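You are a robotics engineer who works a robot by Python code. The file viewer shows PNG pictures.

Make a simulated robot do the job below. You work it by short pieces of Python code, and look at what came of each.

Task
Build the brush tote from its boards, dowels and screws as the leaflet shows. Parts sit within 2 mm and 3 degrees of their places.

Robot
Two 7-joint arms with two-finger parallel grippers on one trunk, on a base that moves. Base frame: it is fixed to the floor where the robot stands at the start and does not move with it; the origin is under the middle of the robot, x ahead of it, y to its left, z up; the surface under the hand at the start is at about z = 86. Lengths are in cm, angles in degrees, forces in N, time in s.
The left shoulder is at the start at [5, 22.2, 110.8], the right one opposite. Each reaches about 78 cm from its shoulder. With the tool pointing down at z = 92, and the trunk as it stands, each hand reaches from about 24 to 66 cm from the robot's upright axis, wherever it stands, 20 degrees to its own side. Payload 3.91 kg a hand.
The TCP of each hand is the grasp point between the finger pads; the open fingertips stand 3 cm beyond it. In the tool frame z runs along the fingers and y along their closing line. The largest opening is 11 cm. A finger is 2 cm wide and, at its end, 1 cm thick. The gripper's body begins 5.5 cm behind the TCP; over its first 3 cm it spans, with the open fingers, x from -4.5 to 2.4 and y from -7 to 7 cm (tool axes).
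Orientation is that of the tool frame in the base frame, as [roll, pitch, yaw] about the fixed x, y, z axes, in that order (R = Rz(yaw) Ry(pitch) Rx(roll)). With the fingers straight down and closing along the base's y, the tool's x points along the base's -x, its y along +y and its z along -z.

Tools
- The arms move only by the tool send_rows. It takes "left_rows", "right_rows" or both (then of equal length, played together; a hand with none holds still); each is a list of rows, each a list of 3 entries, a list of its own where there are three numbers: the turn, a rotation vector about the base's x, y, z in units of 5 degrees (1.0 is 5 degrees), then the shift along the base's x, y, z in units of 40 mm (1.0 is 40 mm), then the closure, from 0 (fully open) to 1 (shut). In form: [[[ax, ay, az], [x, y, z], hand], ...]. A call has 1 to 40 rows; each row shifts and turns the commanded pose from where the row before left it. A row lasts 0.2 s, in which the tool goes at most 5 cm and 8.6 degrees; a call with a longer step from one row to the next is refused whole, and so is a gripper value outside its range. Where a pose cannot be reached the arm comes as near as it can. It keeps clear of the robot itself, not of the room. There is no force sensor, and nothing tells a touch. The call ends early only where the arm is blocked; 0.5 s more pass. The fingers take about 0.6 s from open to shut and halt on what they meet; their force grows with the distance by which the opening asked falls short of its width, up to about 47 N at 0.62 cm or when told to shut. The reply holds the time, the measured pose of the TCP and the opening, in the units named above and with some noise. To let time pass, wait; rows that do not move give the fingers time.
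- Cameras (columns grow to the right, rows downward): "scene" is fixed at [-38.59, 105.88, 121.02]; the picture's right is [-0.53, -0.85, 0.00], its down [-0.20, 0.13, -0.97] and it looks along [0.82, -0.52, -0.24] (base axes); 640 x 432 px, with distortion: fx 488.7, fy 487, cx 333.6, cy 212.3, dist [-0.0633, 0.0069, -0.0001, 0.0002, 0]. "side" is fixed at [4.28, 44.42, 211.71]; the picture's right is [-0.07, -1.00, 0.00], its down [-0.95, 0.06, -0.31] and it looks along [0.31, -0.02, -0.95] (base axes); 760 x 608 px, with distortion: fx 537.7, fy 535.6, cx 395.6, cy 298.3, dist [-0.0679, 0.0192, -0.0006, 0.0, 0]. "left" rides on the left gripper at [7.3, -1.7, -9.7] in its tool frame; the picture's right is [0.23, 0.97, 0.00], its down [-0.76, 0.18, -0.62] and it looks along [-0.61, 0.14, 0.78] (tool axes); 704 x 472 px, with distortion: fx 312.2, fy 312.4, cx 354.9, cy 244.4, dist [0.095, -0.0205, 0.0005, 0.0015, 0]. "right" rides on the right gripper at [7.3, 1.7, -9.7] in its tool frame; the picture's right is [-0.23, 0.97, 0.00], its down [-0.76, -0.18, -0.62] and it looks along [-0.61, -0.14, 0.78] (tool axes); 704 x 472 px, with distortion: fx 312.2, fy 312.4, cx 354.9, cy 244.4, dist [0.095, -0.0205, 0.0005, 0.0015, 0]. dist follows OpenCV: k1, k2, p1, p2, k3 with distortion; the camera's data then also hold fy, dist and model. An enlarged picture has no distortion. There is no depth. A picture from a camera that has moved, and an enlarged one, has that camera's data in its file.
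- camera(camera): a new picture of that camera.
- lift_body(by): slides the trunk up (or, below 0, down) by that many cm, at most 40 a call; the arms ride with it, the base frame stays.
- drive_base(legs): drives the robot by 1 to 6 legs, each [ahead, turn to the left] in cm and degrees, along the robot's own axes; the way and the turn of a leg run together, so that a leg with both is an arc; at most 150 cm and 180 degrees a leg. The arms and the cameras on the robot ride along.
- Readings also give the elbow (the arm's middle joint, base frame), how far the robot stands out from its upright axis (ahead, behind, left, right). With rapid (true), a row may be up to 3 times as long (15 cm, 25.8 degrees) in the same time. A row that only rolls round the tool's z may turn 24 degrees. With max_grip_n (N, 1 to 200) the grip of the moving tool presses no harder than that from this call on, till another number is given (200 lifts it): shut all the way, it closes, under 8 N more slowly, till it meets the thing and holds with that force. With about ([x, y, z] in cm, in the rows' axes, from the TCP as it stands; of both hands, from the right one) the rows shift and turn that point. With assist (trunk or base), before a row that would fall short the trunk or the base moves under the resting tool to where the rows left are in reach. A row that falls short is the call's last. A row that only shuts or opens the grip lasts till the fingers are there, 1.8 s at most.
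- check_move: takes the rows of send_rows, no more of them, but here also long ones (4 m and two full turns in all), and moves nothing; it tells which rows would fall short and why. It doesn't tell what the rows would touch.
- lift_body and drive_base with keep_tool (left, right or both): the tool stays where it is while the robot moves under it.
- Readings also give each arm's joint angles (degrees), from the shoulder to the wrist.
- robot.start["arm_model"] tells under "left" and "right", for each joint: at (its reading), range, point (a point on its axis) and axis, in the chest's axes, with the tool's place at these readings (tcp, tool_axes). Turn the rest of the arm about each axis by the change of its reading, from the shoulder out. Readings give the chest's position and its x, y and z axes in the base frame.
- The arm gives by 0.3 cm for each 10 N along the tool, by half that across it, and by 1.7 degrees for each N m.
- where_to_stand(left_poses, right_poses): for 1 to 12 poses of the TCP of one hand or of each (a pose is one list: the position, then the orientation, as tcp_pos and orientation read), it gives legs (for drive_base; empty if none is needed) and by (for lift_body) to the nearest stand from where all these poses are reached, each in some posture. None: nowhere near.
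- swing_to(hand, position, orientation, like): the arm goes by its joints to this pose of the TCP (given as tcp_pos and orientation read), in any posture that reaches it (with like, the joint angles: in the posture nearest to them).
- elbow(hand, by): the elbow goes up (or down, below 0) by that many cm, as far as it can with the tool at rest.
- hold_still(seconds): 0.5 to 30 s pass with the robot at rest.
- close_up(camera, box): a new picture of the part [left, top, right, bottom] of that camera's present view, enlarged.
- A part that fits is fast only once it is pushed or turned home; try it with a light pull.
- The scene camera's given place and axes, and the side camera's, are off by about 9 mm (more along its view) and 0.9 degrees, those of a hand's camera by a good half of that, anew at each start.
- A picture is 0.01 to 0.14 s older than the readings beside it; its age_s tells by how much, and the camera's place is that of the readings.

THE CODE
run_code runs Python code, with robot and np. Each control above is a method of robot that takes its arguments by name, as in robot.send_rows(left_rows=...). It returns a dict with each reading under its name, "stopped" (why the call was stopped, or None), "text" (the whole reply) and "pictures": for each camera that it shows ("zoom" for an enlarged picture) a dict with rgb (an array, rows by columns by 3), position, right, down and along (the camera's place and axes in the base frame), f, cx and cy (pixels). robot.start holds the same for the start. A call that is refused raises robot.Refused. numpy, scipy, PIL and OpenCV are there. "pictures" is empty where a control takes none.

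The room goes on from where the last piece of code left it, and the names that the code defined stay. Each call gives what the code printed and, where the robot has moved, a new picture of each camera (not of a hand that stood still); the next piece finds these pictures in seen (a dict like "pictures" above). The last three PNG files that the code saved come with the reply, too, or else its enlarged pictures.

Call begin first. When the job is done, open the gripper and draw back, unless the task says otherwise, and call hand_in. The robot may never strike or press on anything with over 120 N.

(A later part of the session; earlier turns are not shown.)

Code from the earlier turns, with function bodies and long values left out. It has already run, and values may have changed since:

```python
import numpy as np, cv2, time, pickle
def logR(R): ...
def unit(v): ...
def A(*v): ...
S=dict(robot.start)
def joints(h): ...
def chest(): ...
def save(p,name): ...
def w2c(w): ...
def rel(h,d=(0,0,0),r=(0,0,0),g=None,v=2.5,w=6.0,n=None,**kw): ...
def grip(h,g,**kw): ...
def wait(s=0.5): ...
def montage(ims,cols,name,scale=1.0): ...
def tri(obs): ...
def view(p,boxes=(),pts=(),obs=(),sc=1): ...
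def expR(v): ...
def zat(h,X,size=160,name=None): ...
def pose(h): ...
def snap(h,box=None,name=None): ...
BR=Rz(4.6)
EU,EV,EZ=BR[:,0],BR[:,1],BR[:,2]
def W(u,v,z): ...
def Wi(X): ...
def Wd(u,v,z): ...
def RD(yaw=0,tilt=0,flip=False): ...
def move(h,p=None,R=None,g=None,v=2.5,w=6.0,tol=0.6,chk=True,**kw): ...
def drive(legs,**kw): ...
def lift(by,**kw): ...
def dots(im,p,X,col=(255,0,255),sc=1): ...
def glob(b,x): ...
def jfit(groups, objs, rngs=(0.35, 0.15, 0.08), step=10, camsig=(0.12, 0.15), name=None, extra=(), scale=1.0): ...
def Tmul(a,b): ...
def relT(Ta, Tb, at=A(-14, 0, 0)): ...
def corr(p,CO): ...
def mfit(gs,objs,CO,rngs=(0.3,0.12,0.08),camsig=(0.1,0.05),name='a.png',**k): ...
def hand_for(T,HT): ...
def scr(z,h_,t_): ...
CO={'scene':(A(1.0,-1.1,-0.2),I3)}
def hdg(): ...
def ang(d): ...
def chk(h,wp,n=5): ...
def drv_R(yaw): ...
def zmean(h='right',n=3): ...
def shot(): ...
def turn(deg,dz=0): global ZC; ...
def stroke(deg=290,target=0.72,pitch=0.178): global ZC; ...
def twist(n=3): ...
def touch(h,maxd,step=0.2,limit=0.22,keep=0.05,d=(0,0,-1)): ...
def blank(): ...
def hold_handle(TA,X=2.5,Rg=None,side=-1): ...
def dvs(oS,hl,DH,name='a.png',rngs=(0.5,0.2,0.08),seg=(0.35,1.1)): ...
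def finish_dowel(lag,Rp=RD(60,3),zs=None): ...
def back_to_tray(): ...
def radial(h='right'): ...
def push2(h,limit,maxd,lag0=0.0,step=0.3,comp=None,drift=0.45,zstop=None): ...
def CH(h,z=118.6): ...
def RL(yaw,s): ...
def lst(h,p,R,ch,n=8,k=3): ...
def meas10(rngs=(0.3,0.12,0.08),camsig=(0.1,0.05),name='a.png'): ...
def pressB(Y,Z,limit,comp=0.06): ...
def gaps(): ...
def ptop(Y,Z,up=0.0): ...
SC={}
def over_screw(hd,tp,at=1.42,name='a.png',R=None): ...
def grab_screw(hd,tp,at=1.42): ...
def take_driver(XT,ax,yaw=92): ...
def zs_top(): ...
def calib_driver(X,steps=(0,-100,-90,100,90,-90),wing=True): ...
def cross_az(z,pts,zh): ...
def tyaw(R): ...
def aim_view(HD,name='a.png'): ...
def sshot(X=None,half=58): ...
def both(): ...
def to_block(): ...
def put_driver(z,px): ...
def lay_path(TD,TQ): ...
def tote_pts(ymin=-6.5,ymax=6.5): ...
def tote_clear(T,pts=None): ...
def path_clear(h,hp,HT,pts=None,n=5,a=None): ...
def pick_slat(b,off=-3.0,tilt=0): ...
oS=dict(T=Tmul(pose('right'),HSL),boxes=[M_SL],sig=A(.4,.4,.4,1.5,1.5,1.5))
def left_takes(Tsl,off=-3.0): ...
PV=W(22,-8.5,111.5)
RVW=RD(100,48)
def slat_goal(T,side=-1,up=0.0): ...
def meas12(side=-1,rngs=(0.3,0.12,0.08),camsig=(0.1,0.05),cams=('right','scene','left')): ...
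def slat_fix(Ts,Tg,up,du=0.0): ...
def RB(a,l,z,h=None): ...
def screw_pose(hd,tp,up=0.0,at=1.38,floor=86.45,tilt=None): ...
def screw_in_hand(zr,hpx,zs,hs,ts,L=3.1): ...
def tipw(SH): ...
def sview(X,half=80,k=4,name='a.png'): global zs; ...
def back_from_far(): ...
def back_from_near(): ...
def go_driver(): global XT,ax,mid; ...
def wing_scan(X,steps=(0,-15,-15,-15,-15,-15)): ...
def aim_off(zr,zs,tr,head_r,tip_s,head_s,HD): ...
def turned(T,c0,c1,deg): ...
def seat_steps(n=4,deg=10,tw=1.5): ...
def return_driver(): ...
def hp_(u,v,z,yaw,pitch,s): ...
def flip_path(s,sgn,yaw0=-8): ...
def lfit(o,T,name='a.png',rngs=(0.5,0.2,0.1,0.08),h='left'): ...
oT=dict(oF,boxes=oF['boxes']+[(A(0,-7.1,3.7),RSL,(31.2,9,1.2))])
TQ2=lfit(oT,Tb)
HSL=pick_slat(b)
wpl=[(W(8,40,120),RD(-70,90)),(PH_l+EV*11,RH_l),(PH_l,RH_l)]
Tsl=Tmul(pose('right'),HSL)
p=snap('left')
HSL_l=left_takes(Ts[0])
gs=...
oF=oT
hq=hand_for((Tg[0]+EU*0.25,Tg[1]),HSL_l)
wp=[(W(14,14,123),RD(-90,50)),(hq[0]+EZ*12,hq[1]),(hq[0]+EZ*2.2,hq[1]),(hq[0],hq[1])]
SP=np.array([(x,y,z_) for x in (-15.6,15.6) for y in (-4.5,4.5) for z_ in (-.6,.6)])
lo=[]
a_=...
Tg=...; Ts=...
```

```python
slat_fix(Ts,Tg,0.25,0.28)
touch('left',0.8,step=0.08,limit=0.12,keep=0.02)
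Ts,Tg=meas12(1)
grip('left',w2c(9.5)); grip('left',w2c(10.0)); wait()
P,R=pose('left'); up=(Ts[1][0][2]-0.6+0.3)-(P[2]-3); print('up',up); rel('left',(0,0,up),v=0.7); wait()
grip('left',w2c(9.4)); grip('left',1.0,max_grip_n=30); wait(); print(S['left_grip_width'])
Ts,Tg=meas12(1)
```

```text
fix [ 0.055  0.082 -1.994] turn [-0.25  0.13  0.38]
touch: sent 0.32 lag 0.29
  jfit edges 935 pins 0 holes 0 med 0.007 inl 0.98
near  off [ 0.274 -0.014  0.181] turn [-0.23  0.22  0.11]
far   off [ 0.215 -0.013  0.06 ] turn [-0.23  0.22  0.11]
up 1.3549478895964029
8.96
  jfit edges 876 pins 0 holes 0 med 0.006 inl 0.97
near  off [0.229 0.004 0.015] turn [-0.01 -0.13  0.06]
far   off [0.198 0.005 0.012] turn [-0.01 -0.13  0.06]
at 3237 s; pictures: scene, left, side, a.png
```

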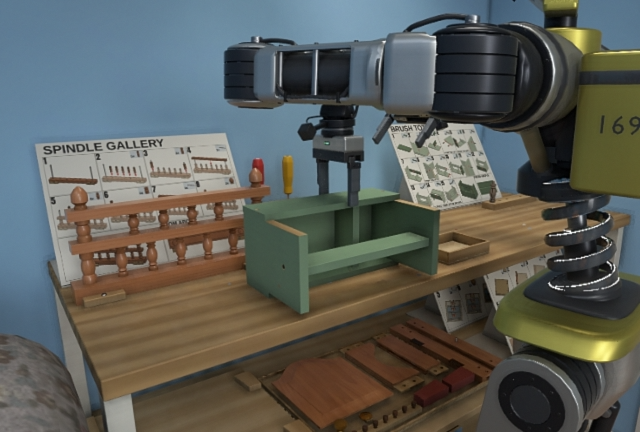

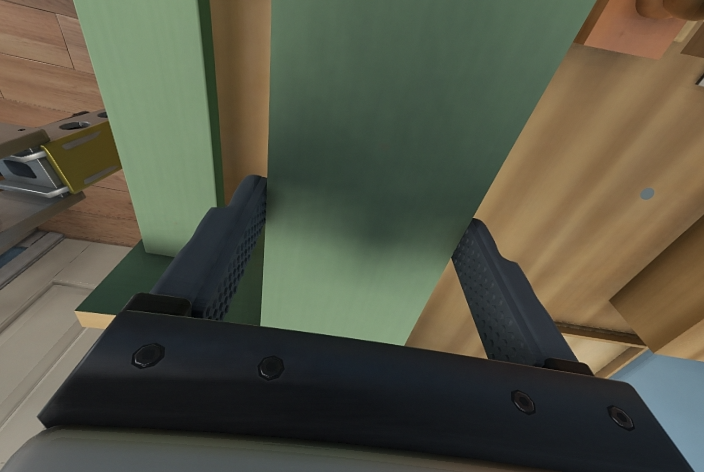

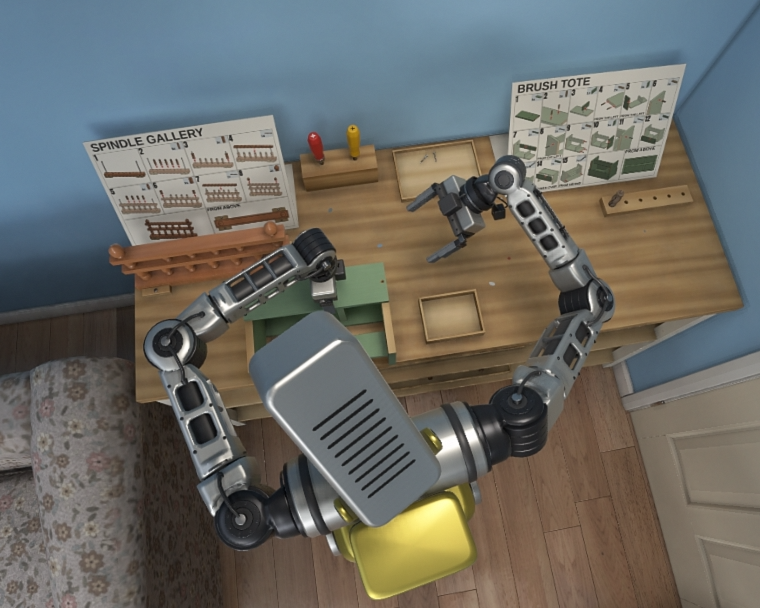

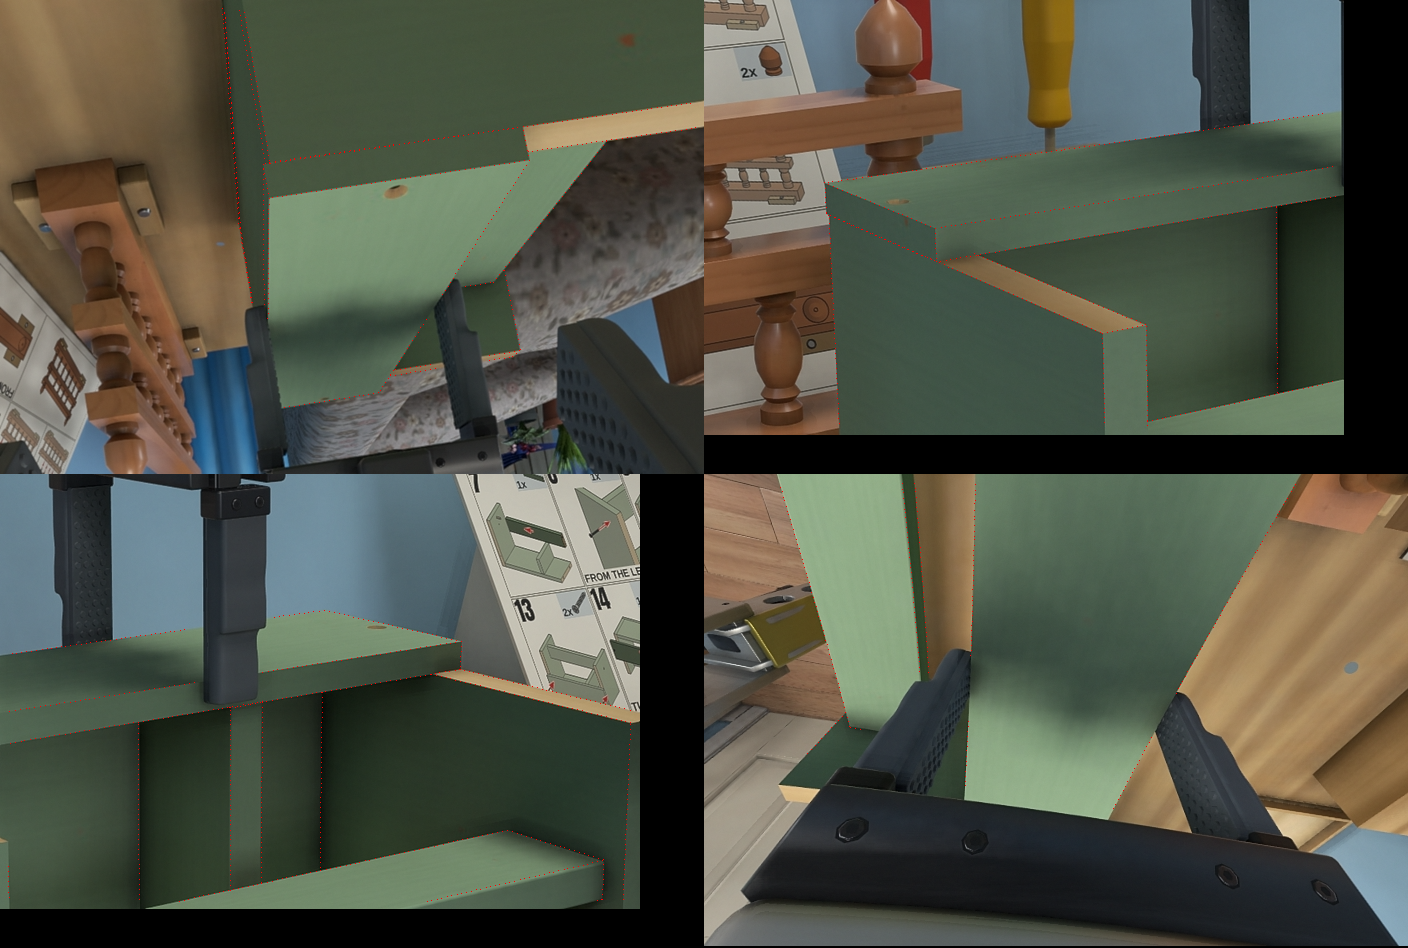

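```python
rel('left',Wd(-0.2,0,0.02),n=3); wait(); oS['T']=(oS['T'][0]-EU*0.2,oS['T'][1])
Ts,Tg=meas12(1)
```

```text
jfit edges 868 pins 0 holes 0 med 0.006 inl 0.97
near  off [ 0.117 -0.013  0.02 ] turn [-0.02 -0.18  0.04]
far   off [ 0.098 -0.013  0.009] turn [-0.02 -0.18  0.04]
at 3238 s; pictures: scene, side, a.png
```

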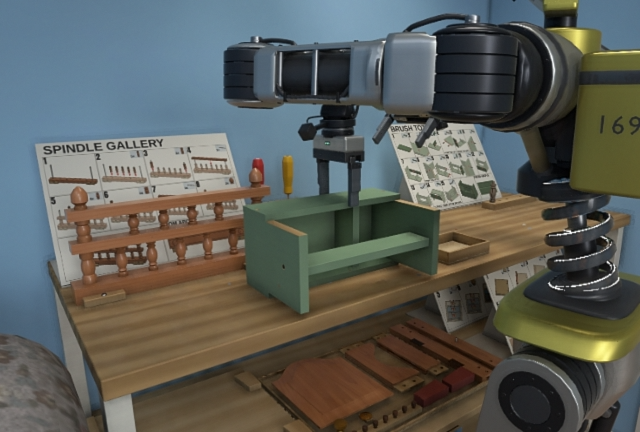

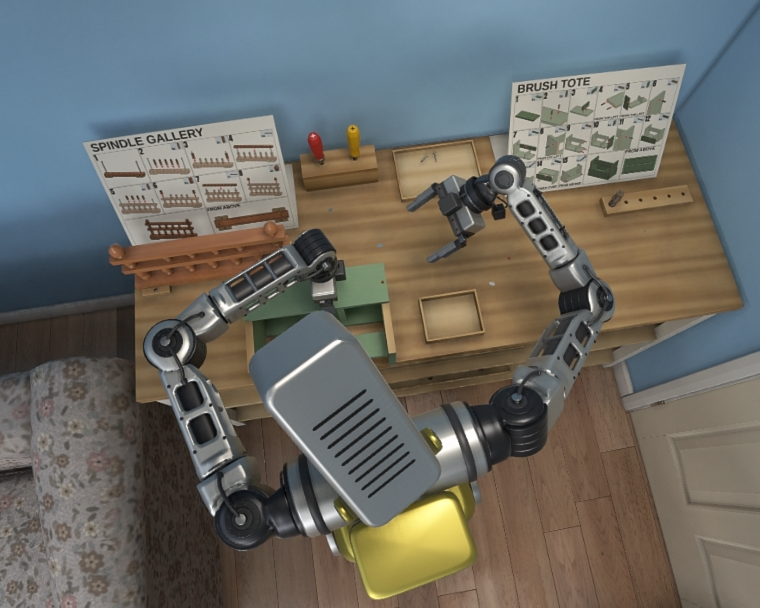

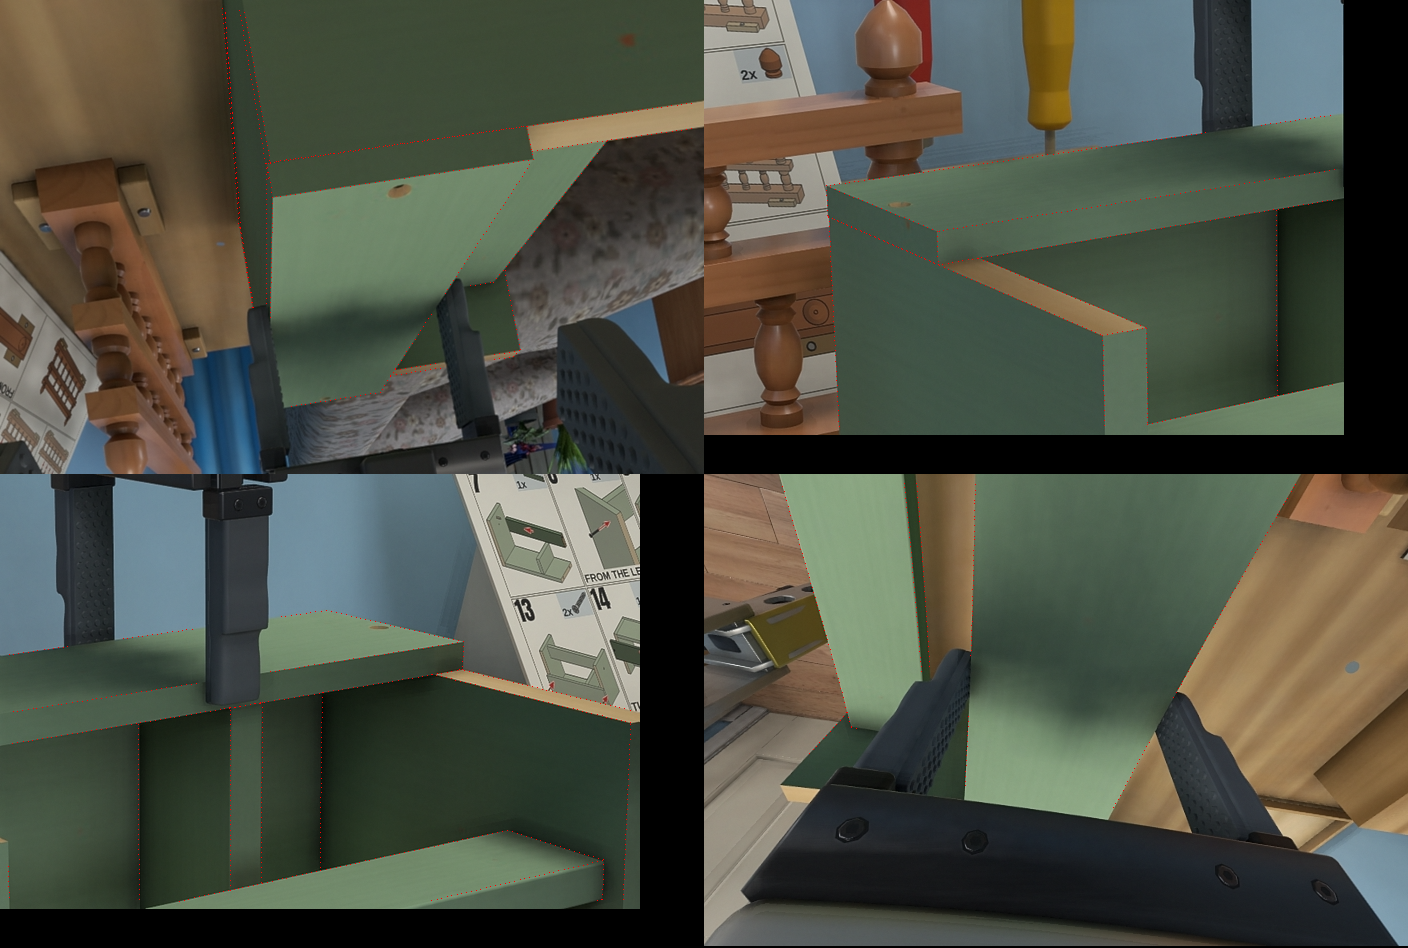

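```python
rel('left',Wd(-0.09,0.01,0.0),n=2); wait(); oS['T']=(oS['T'][0]-EU*0.09,oS['T'][1])
Ts,Tg=meas12(1)
```

```text
jfit edges 925 pins 0 holes 0 med 0.007 inl 0.94
near  off [-0.027  0.034  0.024] turn [-0.03 -0.19 -0.02]
far   off [-0.017  0.034  0.012] turn [-0.03 -0.19 -0.02]
at 3239 s; pictures: scene, side, a.png
```

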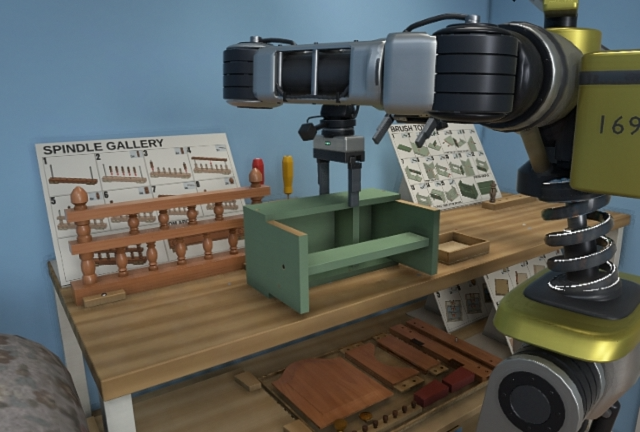

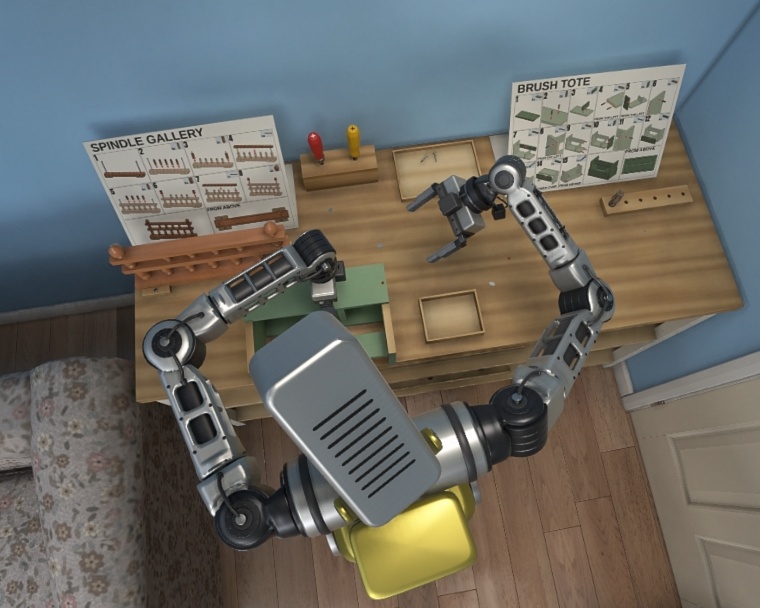

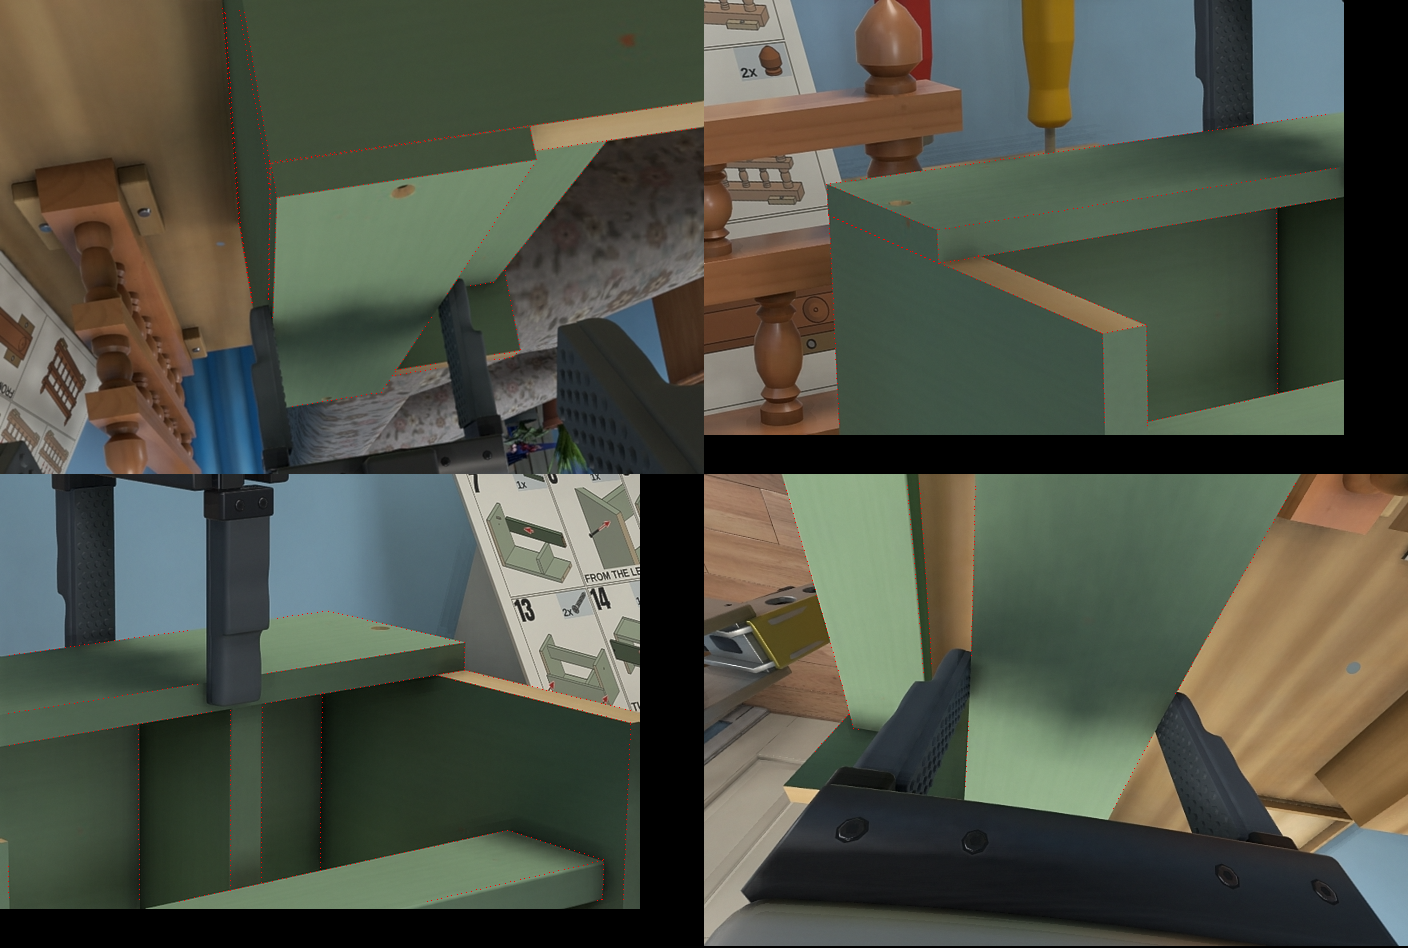

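```python
grip('left',w2c(9.5)); grip('left',w2c(10.5),max_grip_n=200); wait()
rel('left',(0,0,2),v=0.8); rel('left',(0,0,7),v=2); wait()
Ts,Tg=meas12(1); TS3=oS['T']; TF4=oF['T']
HN=glob(TS3,A(-14.8,0,0))+EZ*0.6; HF=glob(TS3,A(14.8,0,0))+EZ*0.6; print(Wi(HN),Wi(HF))
wp=[(W(14,24,119),RD(-80,40)),(W(10,36,124),RD(-50,80)),(W(12,41,129),RD(10,80))]
if chk('left',wp):
    for P_,R_ in wp: move('left',P_,R_,v=3,w=8); print(joints('left'),Wi(S['left_elbow']).round(0))
```

```text
jfit edges 1032 pins 0 holes 0 med 0.006 inl 0.96
near  off [-0.028  0.031  0.016] turn [ 0.   -0.11 -0.02]
far   off [-0.019  0.031  0.018] turn [ 0.   -0.11 -0.02]
[ 14.674   2.205 101.281] [ 15.235  31.799 101.33 ]
every row is in reach
[ 88.6  46.3 -68.2  97.7 -64.1  78.8 143.3] [ -9.  52. 124.]
[ 62.3  86.6 -52.9 117.6 -29.2  35.  122.1] [-29.  58. 122.]
[  2.4 146.6   0.2 138.   11.  -37.6 138.8] [-30.  45. 148.]
at 3252 s; pictures: scene, left, side, a.png
```

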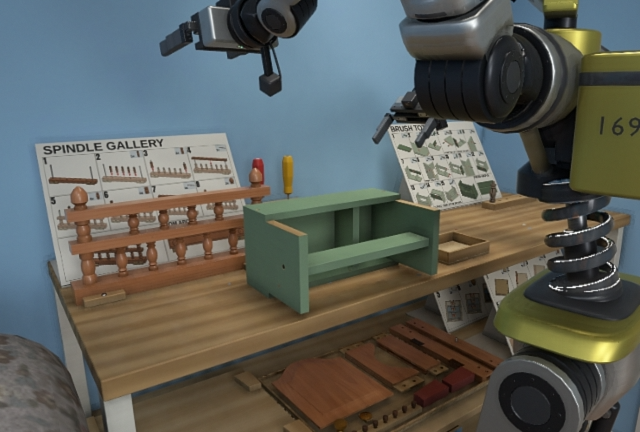

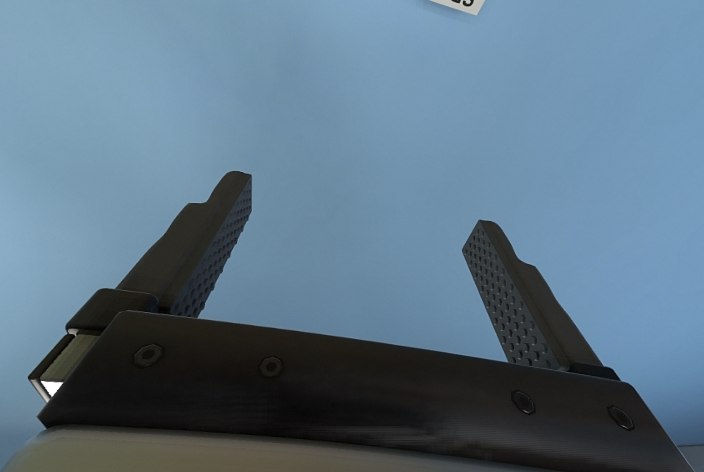

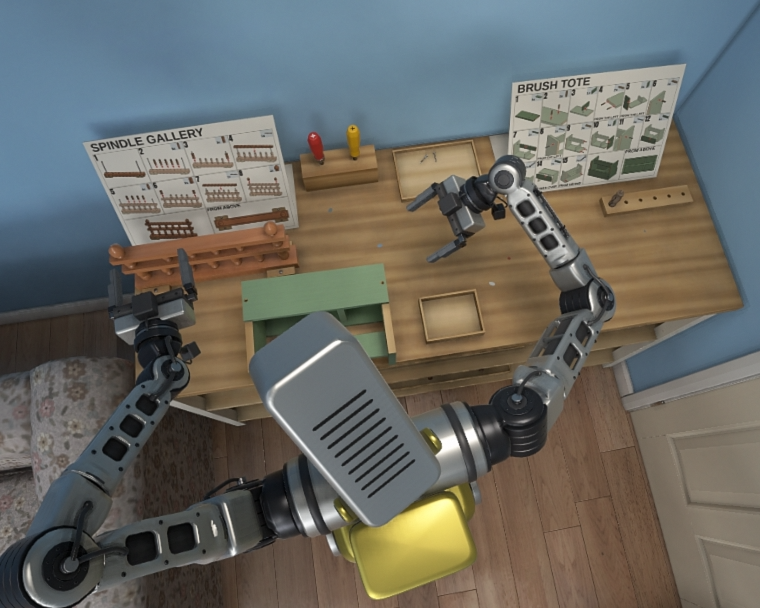

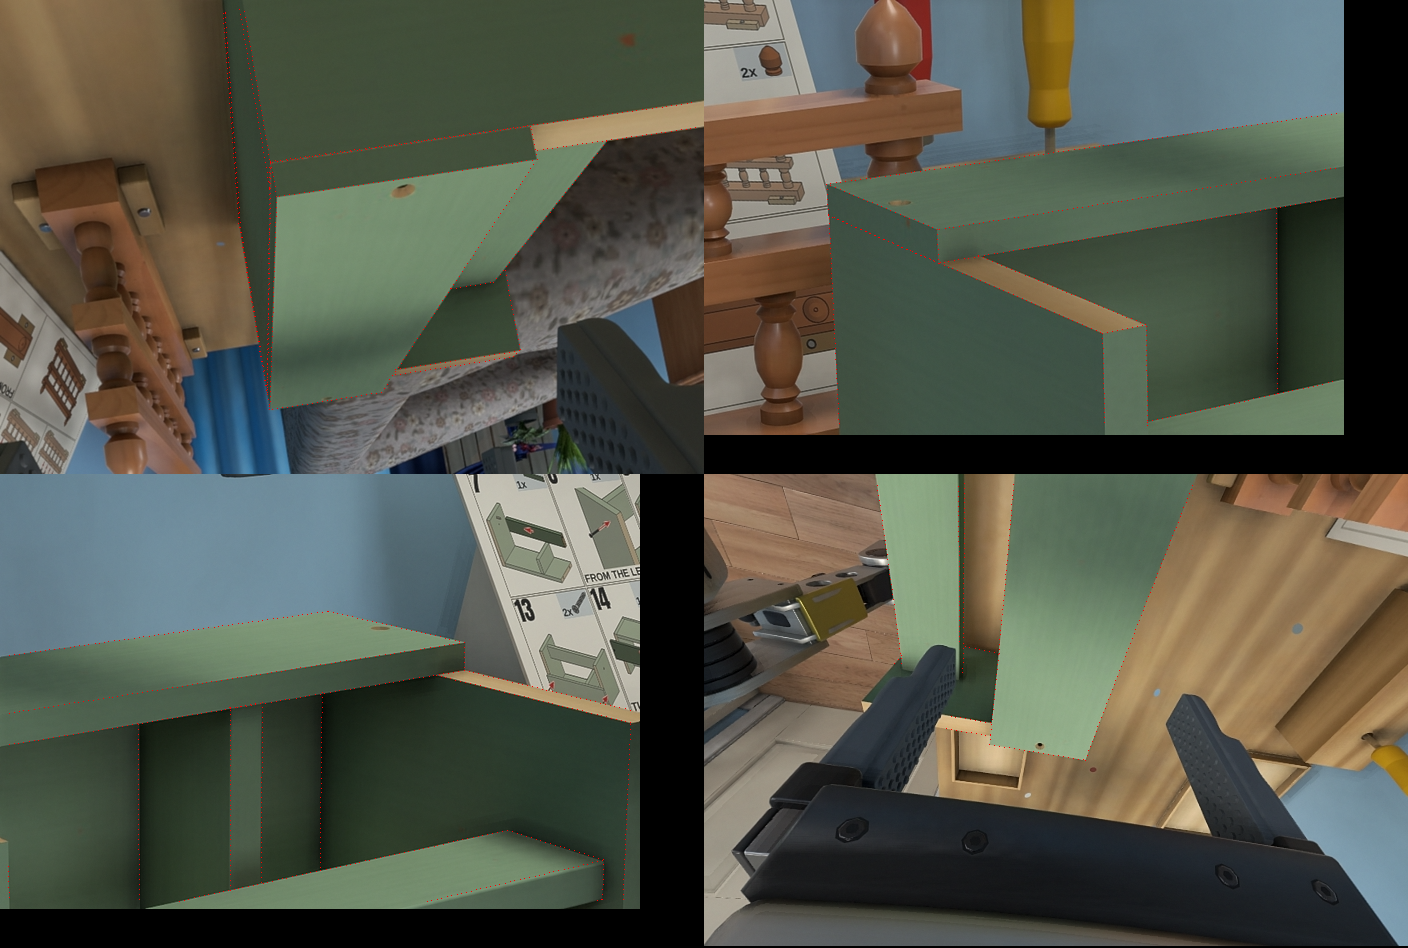

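```python
def rev_pose(hd,tp,tilt=20,at=0.9,floor=86.45):
    # hand leans toward the head; its low corner lies 'at' from the tip
    dv=unit((hd-tp)*A(1,1,0)); yaw=np.degrees(np.arctan2(dv@EV,dv@EU)); R=RD(yaw,tilt); X=tp+dv*at; X[2]=floor
    return X-R@A(1,0,3),R
for hd_,cz in ((55,123),(55,117),(62,117)):
    for k in (5,6):
        for tl in (14,20):
            P_,R_=rev_pose(*SC[k],tilt=tl); print(hd_,cz,k,tl,Wi(P_).round(1),lst('right',P_,R_,CH(hd_,cz),n=5,k=1))
```

```text
55 123 5 14 [ 52.7 -17.3  89.6] []
55 123 5 20 [ 52.4 -17.3  89.6] [(29, [13, 74, -17, 31, 83, -55, 3], [18, -16, 115])]
55 123 6 14 [ 52.7 -13.8  89.6] []
55 123 6 20 [ 52.5 -13.6  89.6] [(21, [64, 47, 101, 23, 93, 60, -145], [21, -2, 114])]
55 117 5 14 [ 52.7 -17.3  89.6] [(20, [37, 74, -19, 23, 69, -71, -3], [20, -13, 111])]
55 117 5 20 [ 52.4 -17.3  89.6] [(39, [-6, 83, -3, 42, 90, -59, 8], [18, -18, 113])]
55 117 6 14 [ 52.7 -13.8  89.6] [(16, [75, 52, 101, 19, 86, 70, -147], [22, -4, 112])]
55 117 6 20 [ 52.5 -13.6  89.6] [(20, [84, 44, 113, 36, 67, 57, -152], [22, 1, 114])]
62 117 5 14 [ 52.7 -17.3  89.6] [(22, [27, 88, -65, 25, 126, -60, -7], [21, -12, 115])]
62 117 5 20 [ 52.4 -17.3  89.6] [(36, [51, 97, -94, 42, 127, -46, 0], [19, -15, 118])]
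62 117 6 14 [ 52.7 -13.8  89.6] [(18, [75, 59, 109, 26, 81, 68, -153], [23, -1, 113])]
62 117 6 20 [ 52.5 -13.6  89.6] [(19, [95, 55, 125, 40, 47, 50, -152], [23, 2, 117])]
at 3252 s; pictures: none, as the robot has not moved
```

```python
wp=[(W(26,-14,115),RD(60,20)),(W(32,-16,112),RD(10,12))]
assert chk('right',wp)
for P_,R_ in wp: move('right',P_,R_,v=3,w=8)
wait(); drive([[0,60-hdg()]],keep_tool='right'); lift(116.5-chest()[0][2]); print(chest()[0],hdg(),joints('right'))
def over_rev(k,up=1.2,w=1.2):
    P_,R_=rev_pose(*SC[k]); wp=[(P_+Wd(-4,0,8),R_),(P_+EZ*3.5,R_),(P_+EZ*up,R_),(P_,R_)]; assert chk('right',wp)
    for a_,v_ in zip(wp[:3],(3,2,1)): move('right',*a_,g=w2c(w),v=v_,w=8)
    wait(); hd,tp=SC[k]; z=zat('right',(hd+tp)/2,110); im=view(z); dots(im,z,np.array([hd+(tp-hd)*t for t in np.linspace(0,1,15)]),(255,0,255)); save(im,'a.png'); print(joints('right')); return z
z=over_rev(5)
```

```text
every row is in reach
robot [-28.6   6.1 123. ] 59.800000000000004 None
chest [-28.7   5.9 116.7] None
[ -0.09  43.6  116.7 ] 59.800000000000004 [ 68.  138.6 -73.9 104.3 102.5 -75.6  17.6]
every row is in reach
[ 67.4  96.  -96.8  43.9 111.2 -52.4   5.6]
at 3270 s; pictures: scene, right, left, side, a.png
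```

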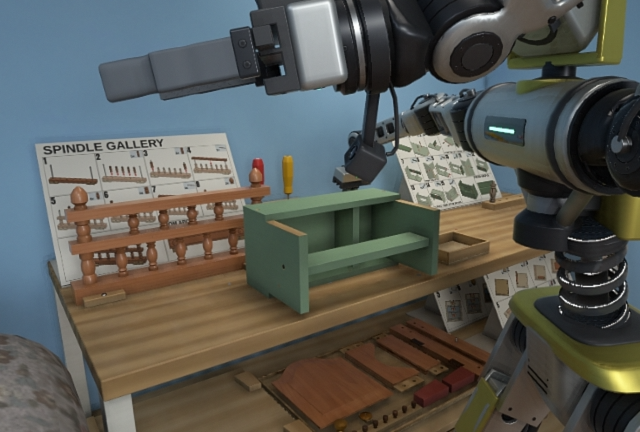

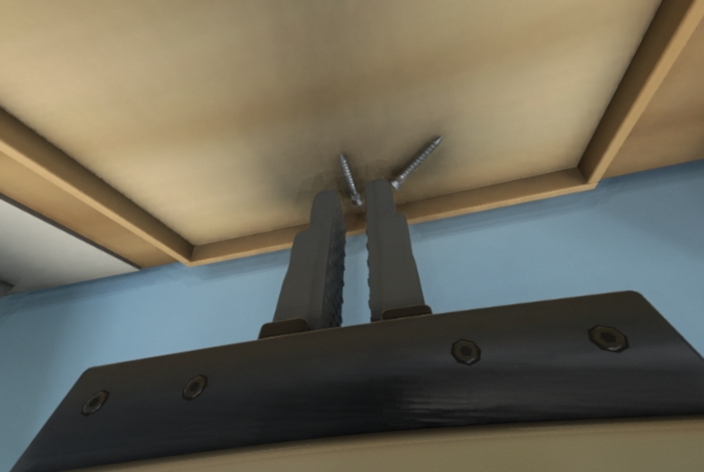

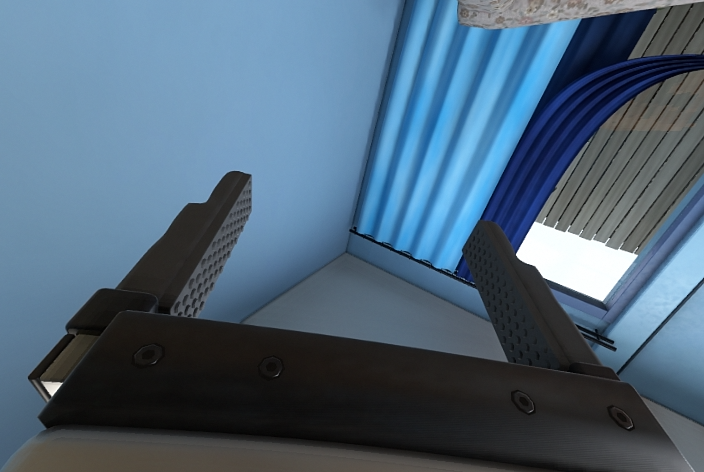

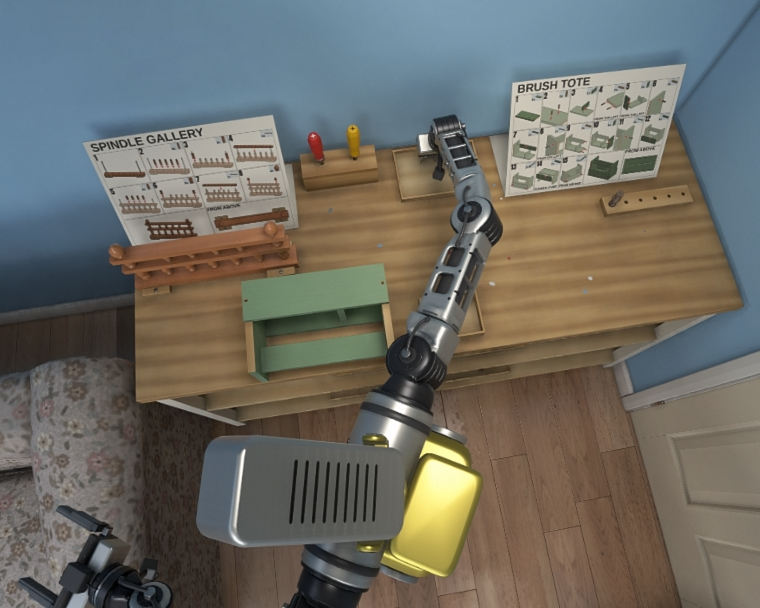

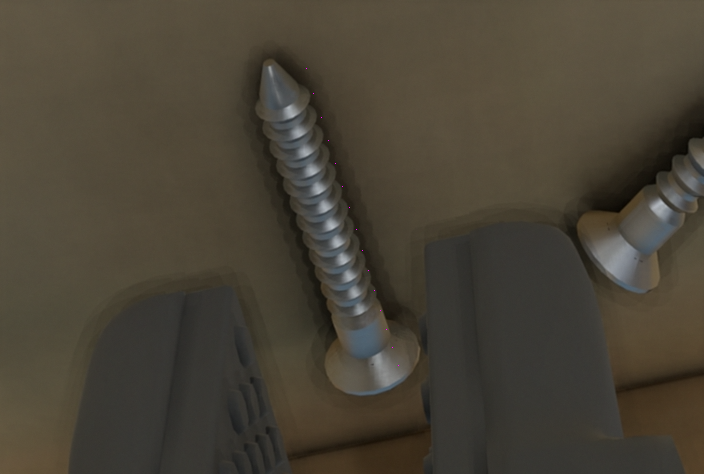

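```python
def relay(k,uv):
    hd,tp=SC[k]; P_,R_=rev_pose(hd,tp,at=1.1)
    move('right',P_+EZ*0.6,R_,v=0.8); wait(); touch('right',1.6,step=0.15,limit=0.2,keep=-0.02); zf=pose('right')[0][2]
    grip('right',1.0,max_grip_n=200); wait(); w=S['right_grip_width']; print('width',w,'z',zf-P_[2])
    if not 0.15<w<0.45: return False
    rel('right',(0,0,0.8),v=0.5); rel('right',(0,0,2.5),v=1); wait(); print(S['right_grip_width'])
    P,R=pose('right'); ims=[view(zat('right',P+R@A(0.5,0,2.8),130))]
    if S['right_grip_width']<0.15: montage(ims,2,'a.png'); return False
    tp2=W(uv[0],uv[1]+1.55,86.6); hd2=W(uv[0],uv[1]-1.55,86.82); P2,R2=rev_pose(hd2,tp2,at=1.1)
    wp=[(P2+EZ*3.3+EU*1.5,expR(0.4*logR(R2@R_.T))@R_),(P2+EZ*3.3,R2),(P2+EZ*0.6,R2)]; assert chk('right',wp)
    for a_,v_ in zip(wp,(1.5,1.5,0.8)): move('right',*a_,v=v_,w=6)
    wait(); touch('right',1.6,step=0.15,limit=0.2,keep=-0.02)
    grip('right',w2c(0.6)); grip('right',w2c(1.5)); wait(); rel('right',(0,0,3),v=1); wait()
    SC[k]=(hd2,tp2); z=zat('right',(hd2+tp2)/2,130); im=view(z); dots(im,z,np.array([hd2+(tp2-hd2)*t for t in np.linspace(0,1,15)]),(255,0,255)); montage(ims+[im],2,'a.png'); return z
SC[5]=scr(z,(373,360),(269,61))
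z5=relay(5,(45.2,-21.5))
```

```text
[ 54.54 -17.53  86.82] [ 51.41 -17.51  86.6 ] 3.14
touch: sent 0.90 lag 0.34
width 0.23 z 0.05406789127498257
0.23
every row is in reach
touch: sent 0.75 lag 0.21
at 3292 s; pictures: scene, right, side, a.png
```

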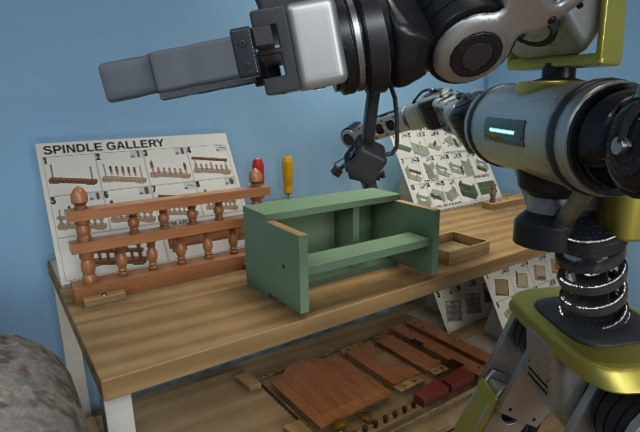

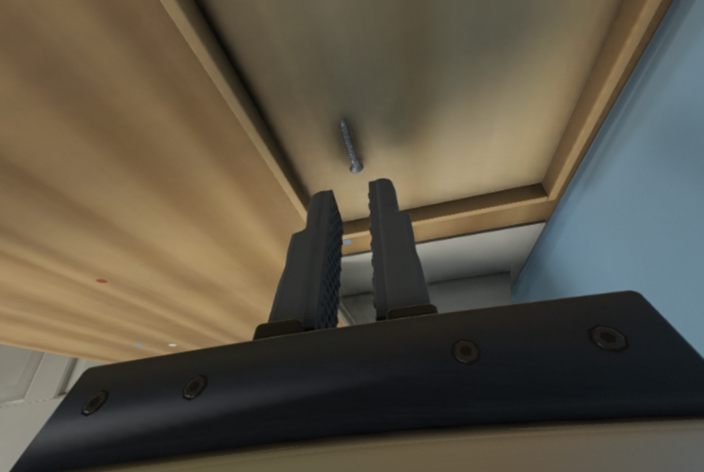

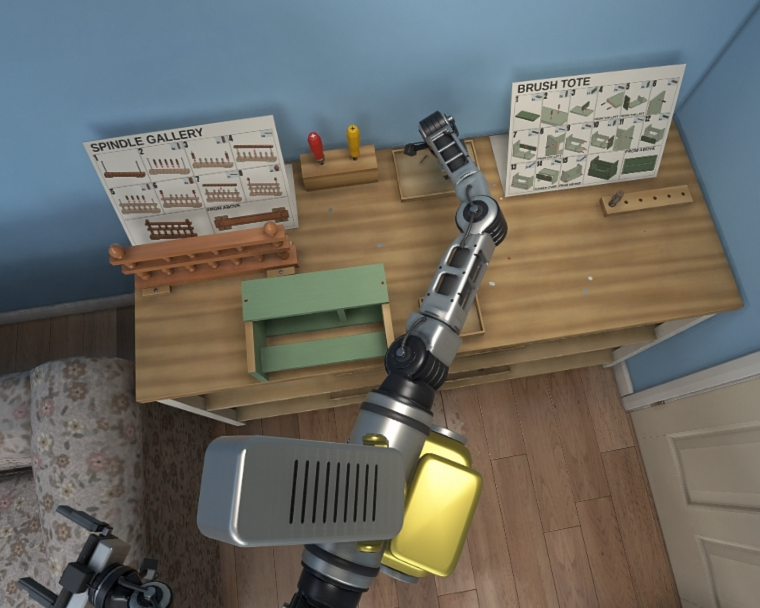

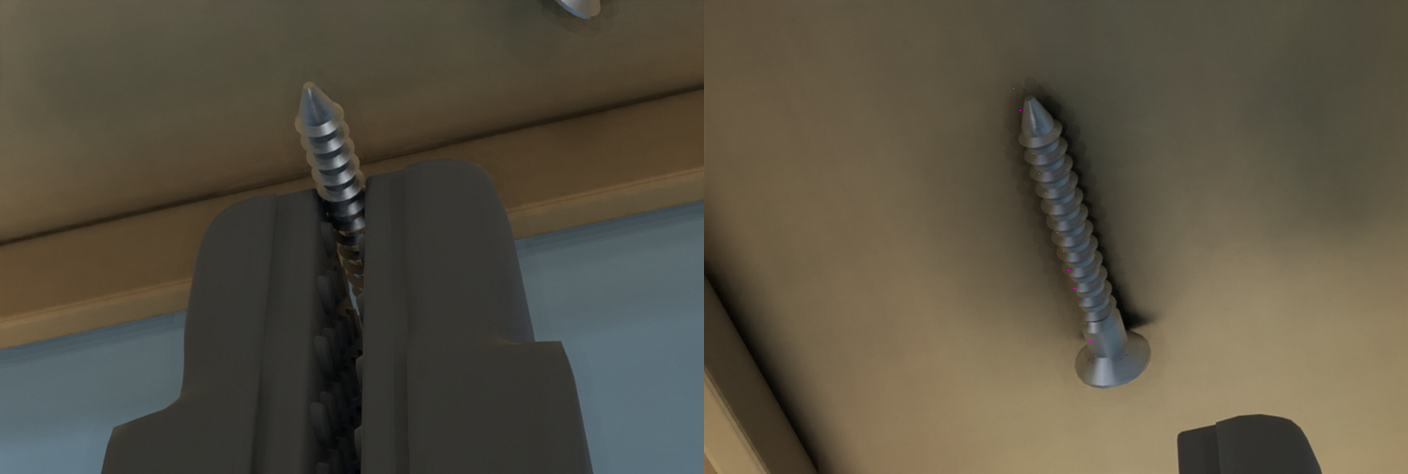

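```python
SC[5]=scr(z5,(409,360),(327,97))
rel('right',(0,0,3),v=1.5); z=over_rev(6)
```

```text
[ 45.37 -23.16  86.82] [ 45.32 -20.08  86.6 ] 3.08
every row is in reach
[ 56.1  86.8 -74.4  41.6  84.1 -67.7  66.8]
at 3298 s; pictures: scene, right, side, a.png
```

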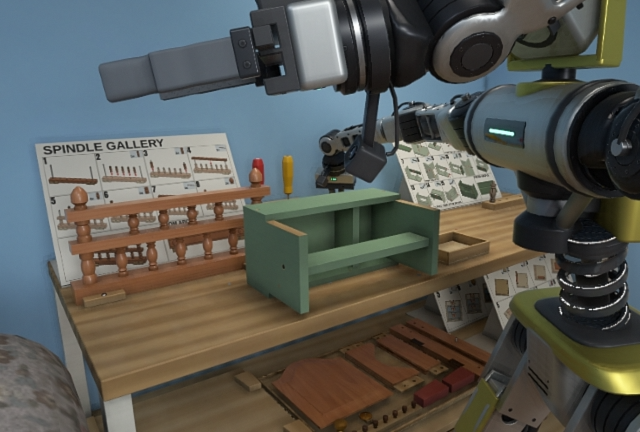

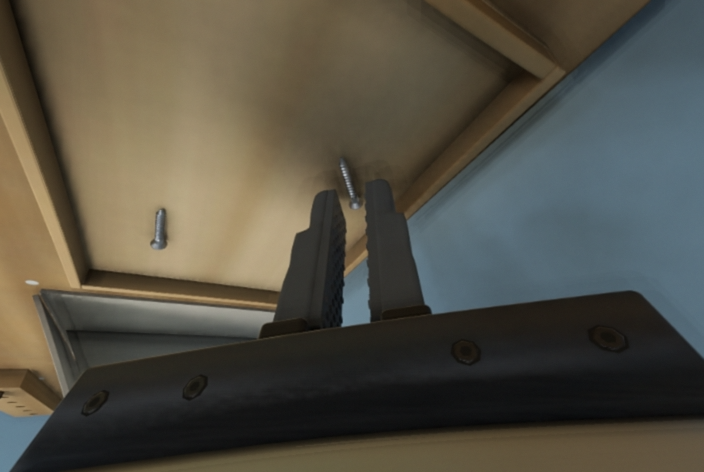

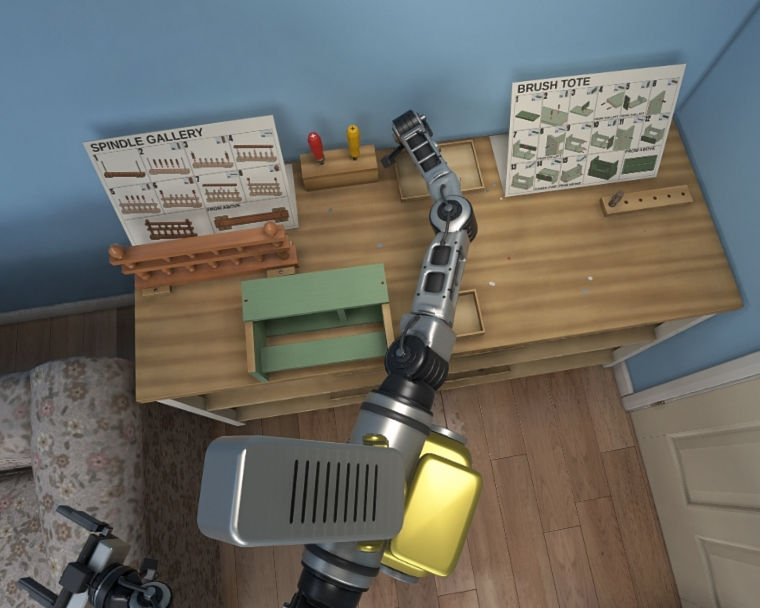

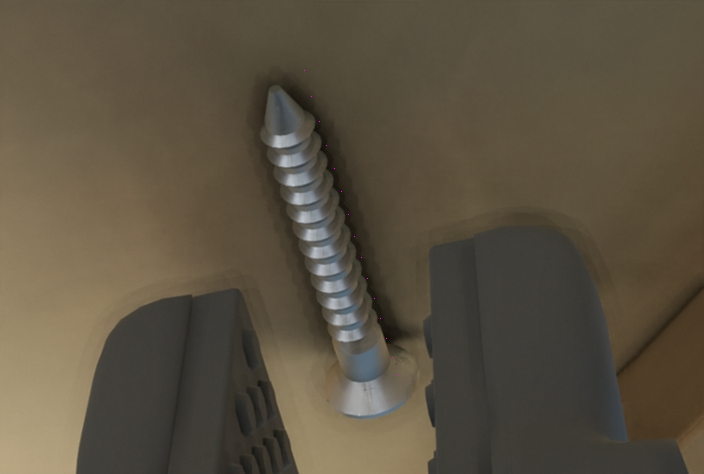

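```python
SC[6]=scr(z,(372,382),(276,87))
z6=relay(6,(45.2,-14.5))
```

```text
[ 53.91 -15.49  86.82] [ 51.86 -13.17  86.6 ] 3.1
touch: sent 0.90 lag 0.20
width 0.22 z 0.07354350086949069
0.22
every row is in reach
touch: sent 0.90 lag 0.32
at 3319 s; pictures: scene, right, side, a.png
```

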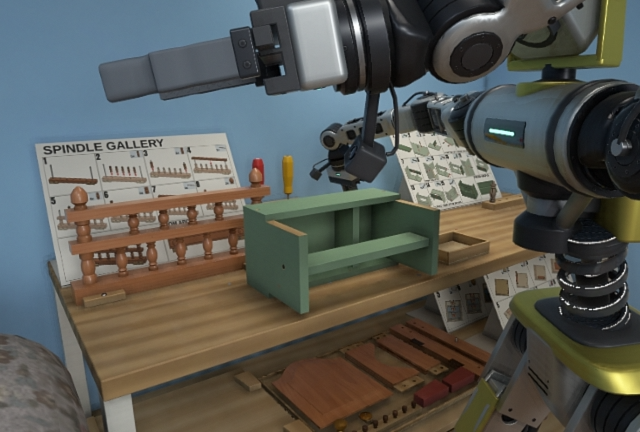

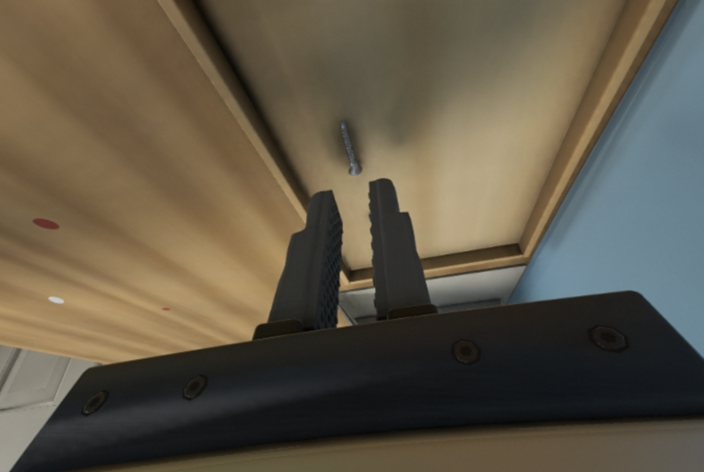

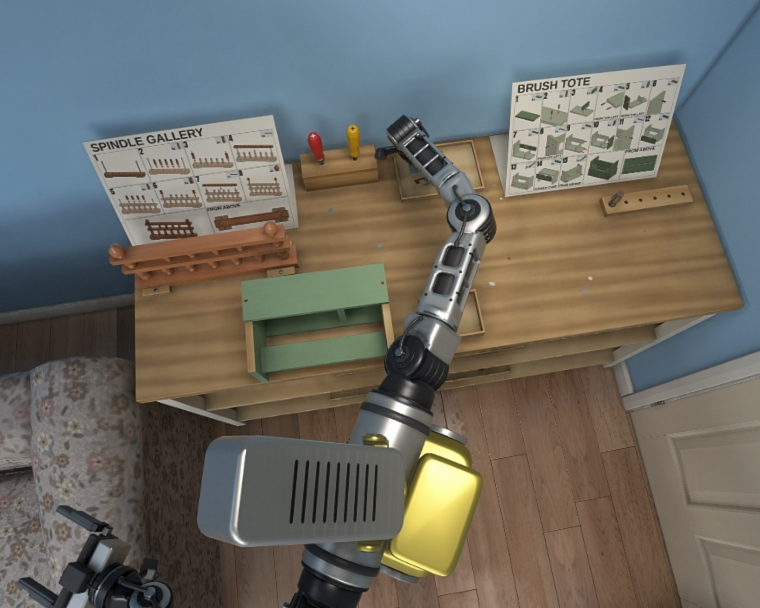

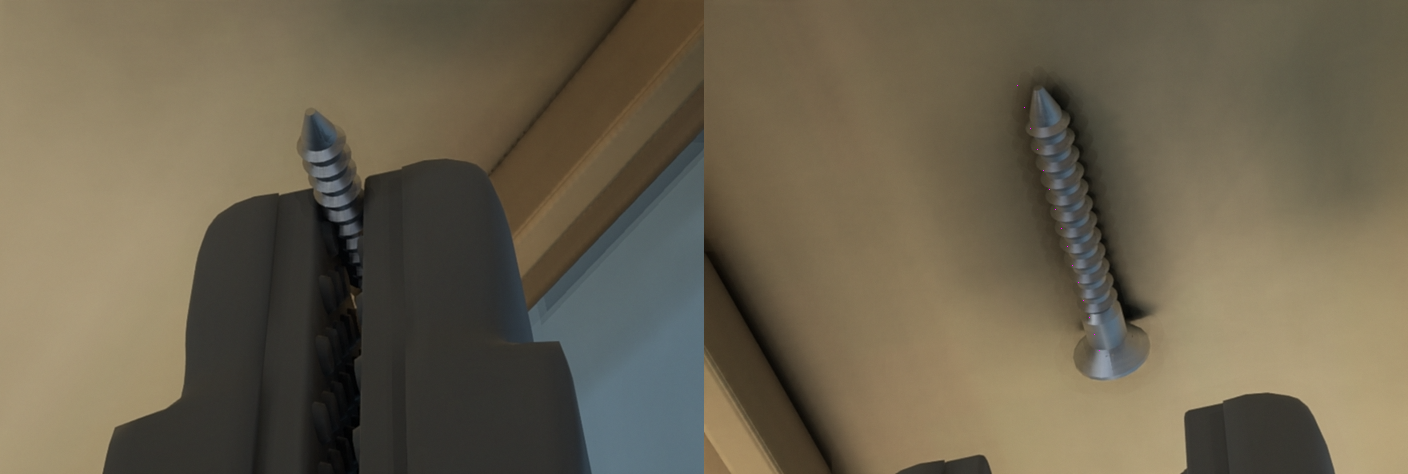

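```python
SC[6]=scr(z6,(408,351),(334,87))
wp=[(W(43,-14,100),RD(-60,10)),(W(39,-14,106),RD(10,4))]
assert chk('right',wp)
for P_,R_ in wp: move('right',P_,R_,v=2.5,w=8)
wait(); lift(123-chest()[0][2],keep_tool='right'); drive([[0,50-hdg()]],keep_tool='right')
sd=corr(snap('side'),CO); sc_=corr(snap('scene'),CO)
for a_,b_ in (((505,196),(417,213)),((513,83),(388,123))):
    X,e=tri([(sd,np.array(a_,float)),(sc_,np.array(b_,float))]); print(Wi(X).round(1),e)
for k in (5,6):
    P_,R_=screw_pose(*SC[k]); print(k,Wi(P_+R_@A(7.3,1.7,-9.7)).round(1))
save(view(zat('right',W(46,-29,95),300)),'a.png')
```

```text
[ 45.32 -16.1   86.82] [ 45.37 -13.02  86.6 ] 3.09
every row is in reach
chest [-28.5   5.9 122.4] None
robot [-28.6   6.  122.5] 49.699999999999996 None
[ 39.  -32.4  87. ] [0.808 0.808]
[ 53.2 -32.5 113.3] [1.166 1.166]
5 [ 43.8 -30.   98.7]
6 [ 43.5 -22.9  98.7]
at 3327 s; pictures: scene, right, left, side, a.png
```

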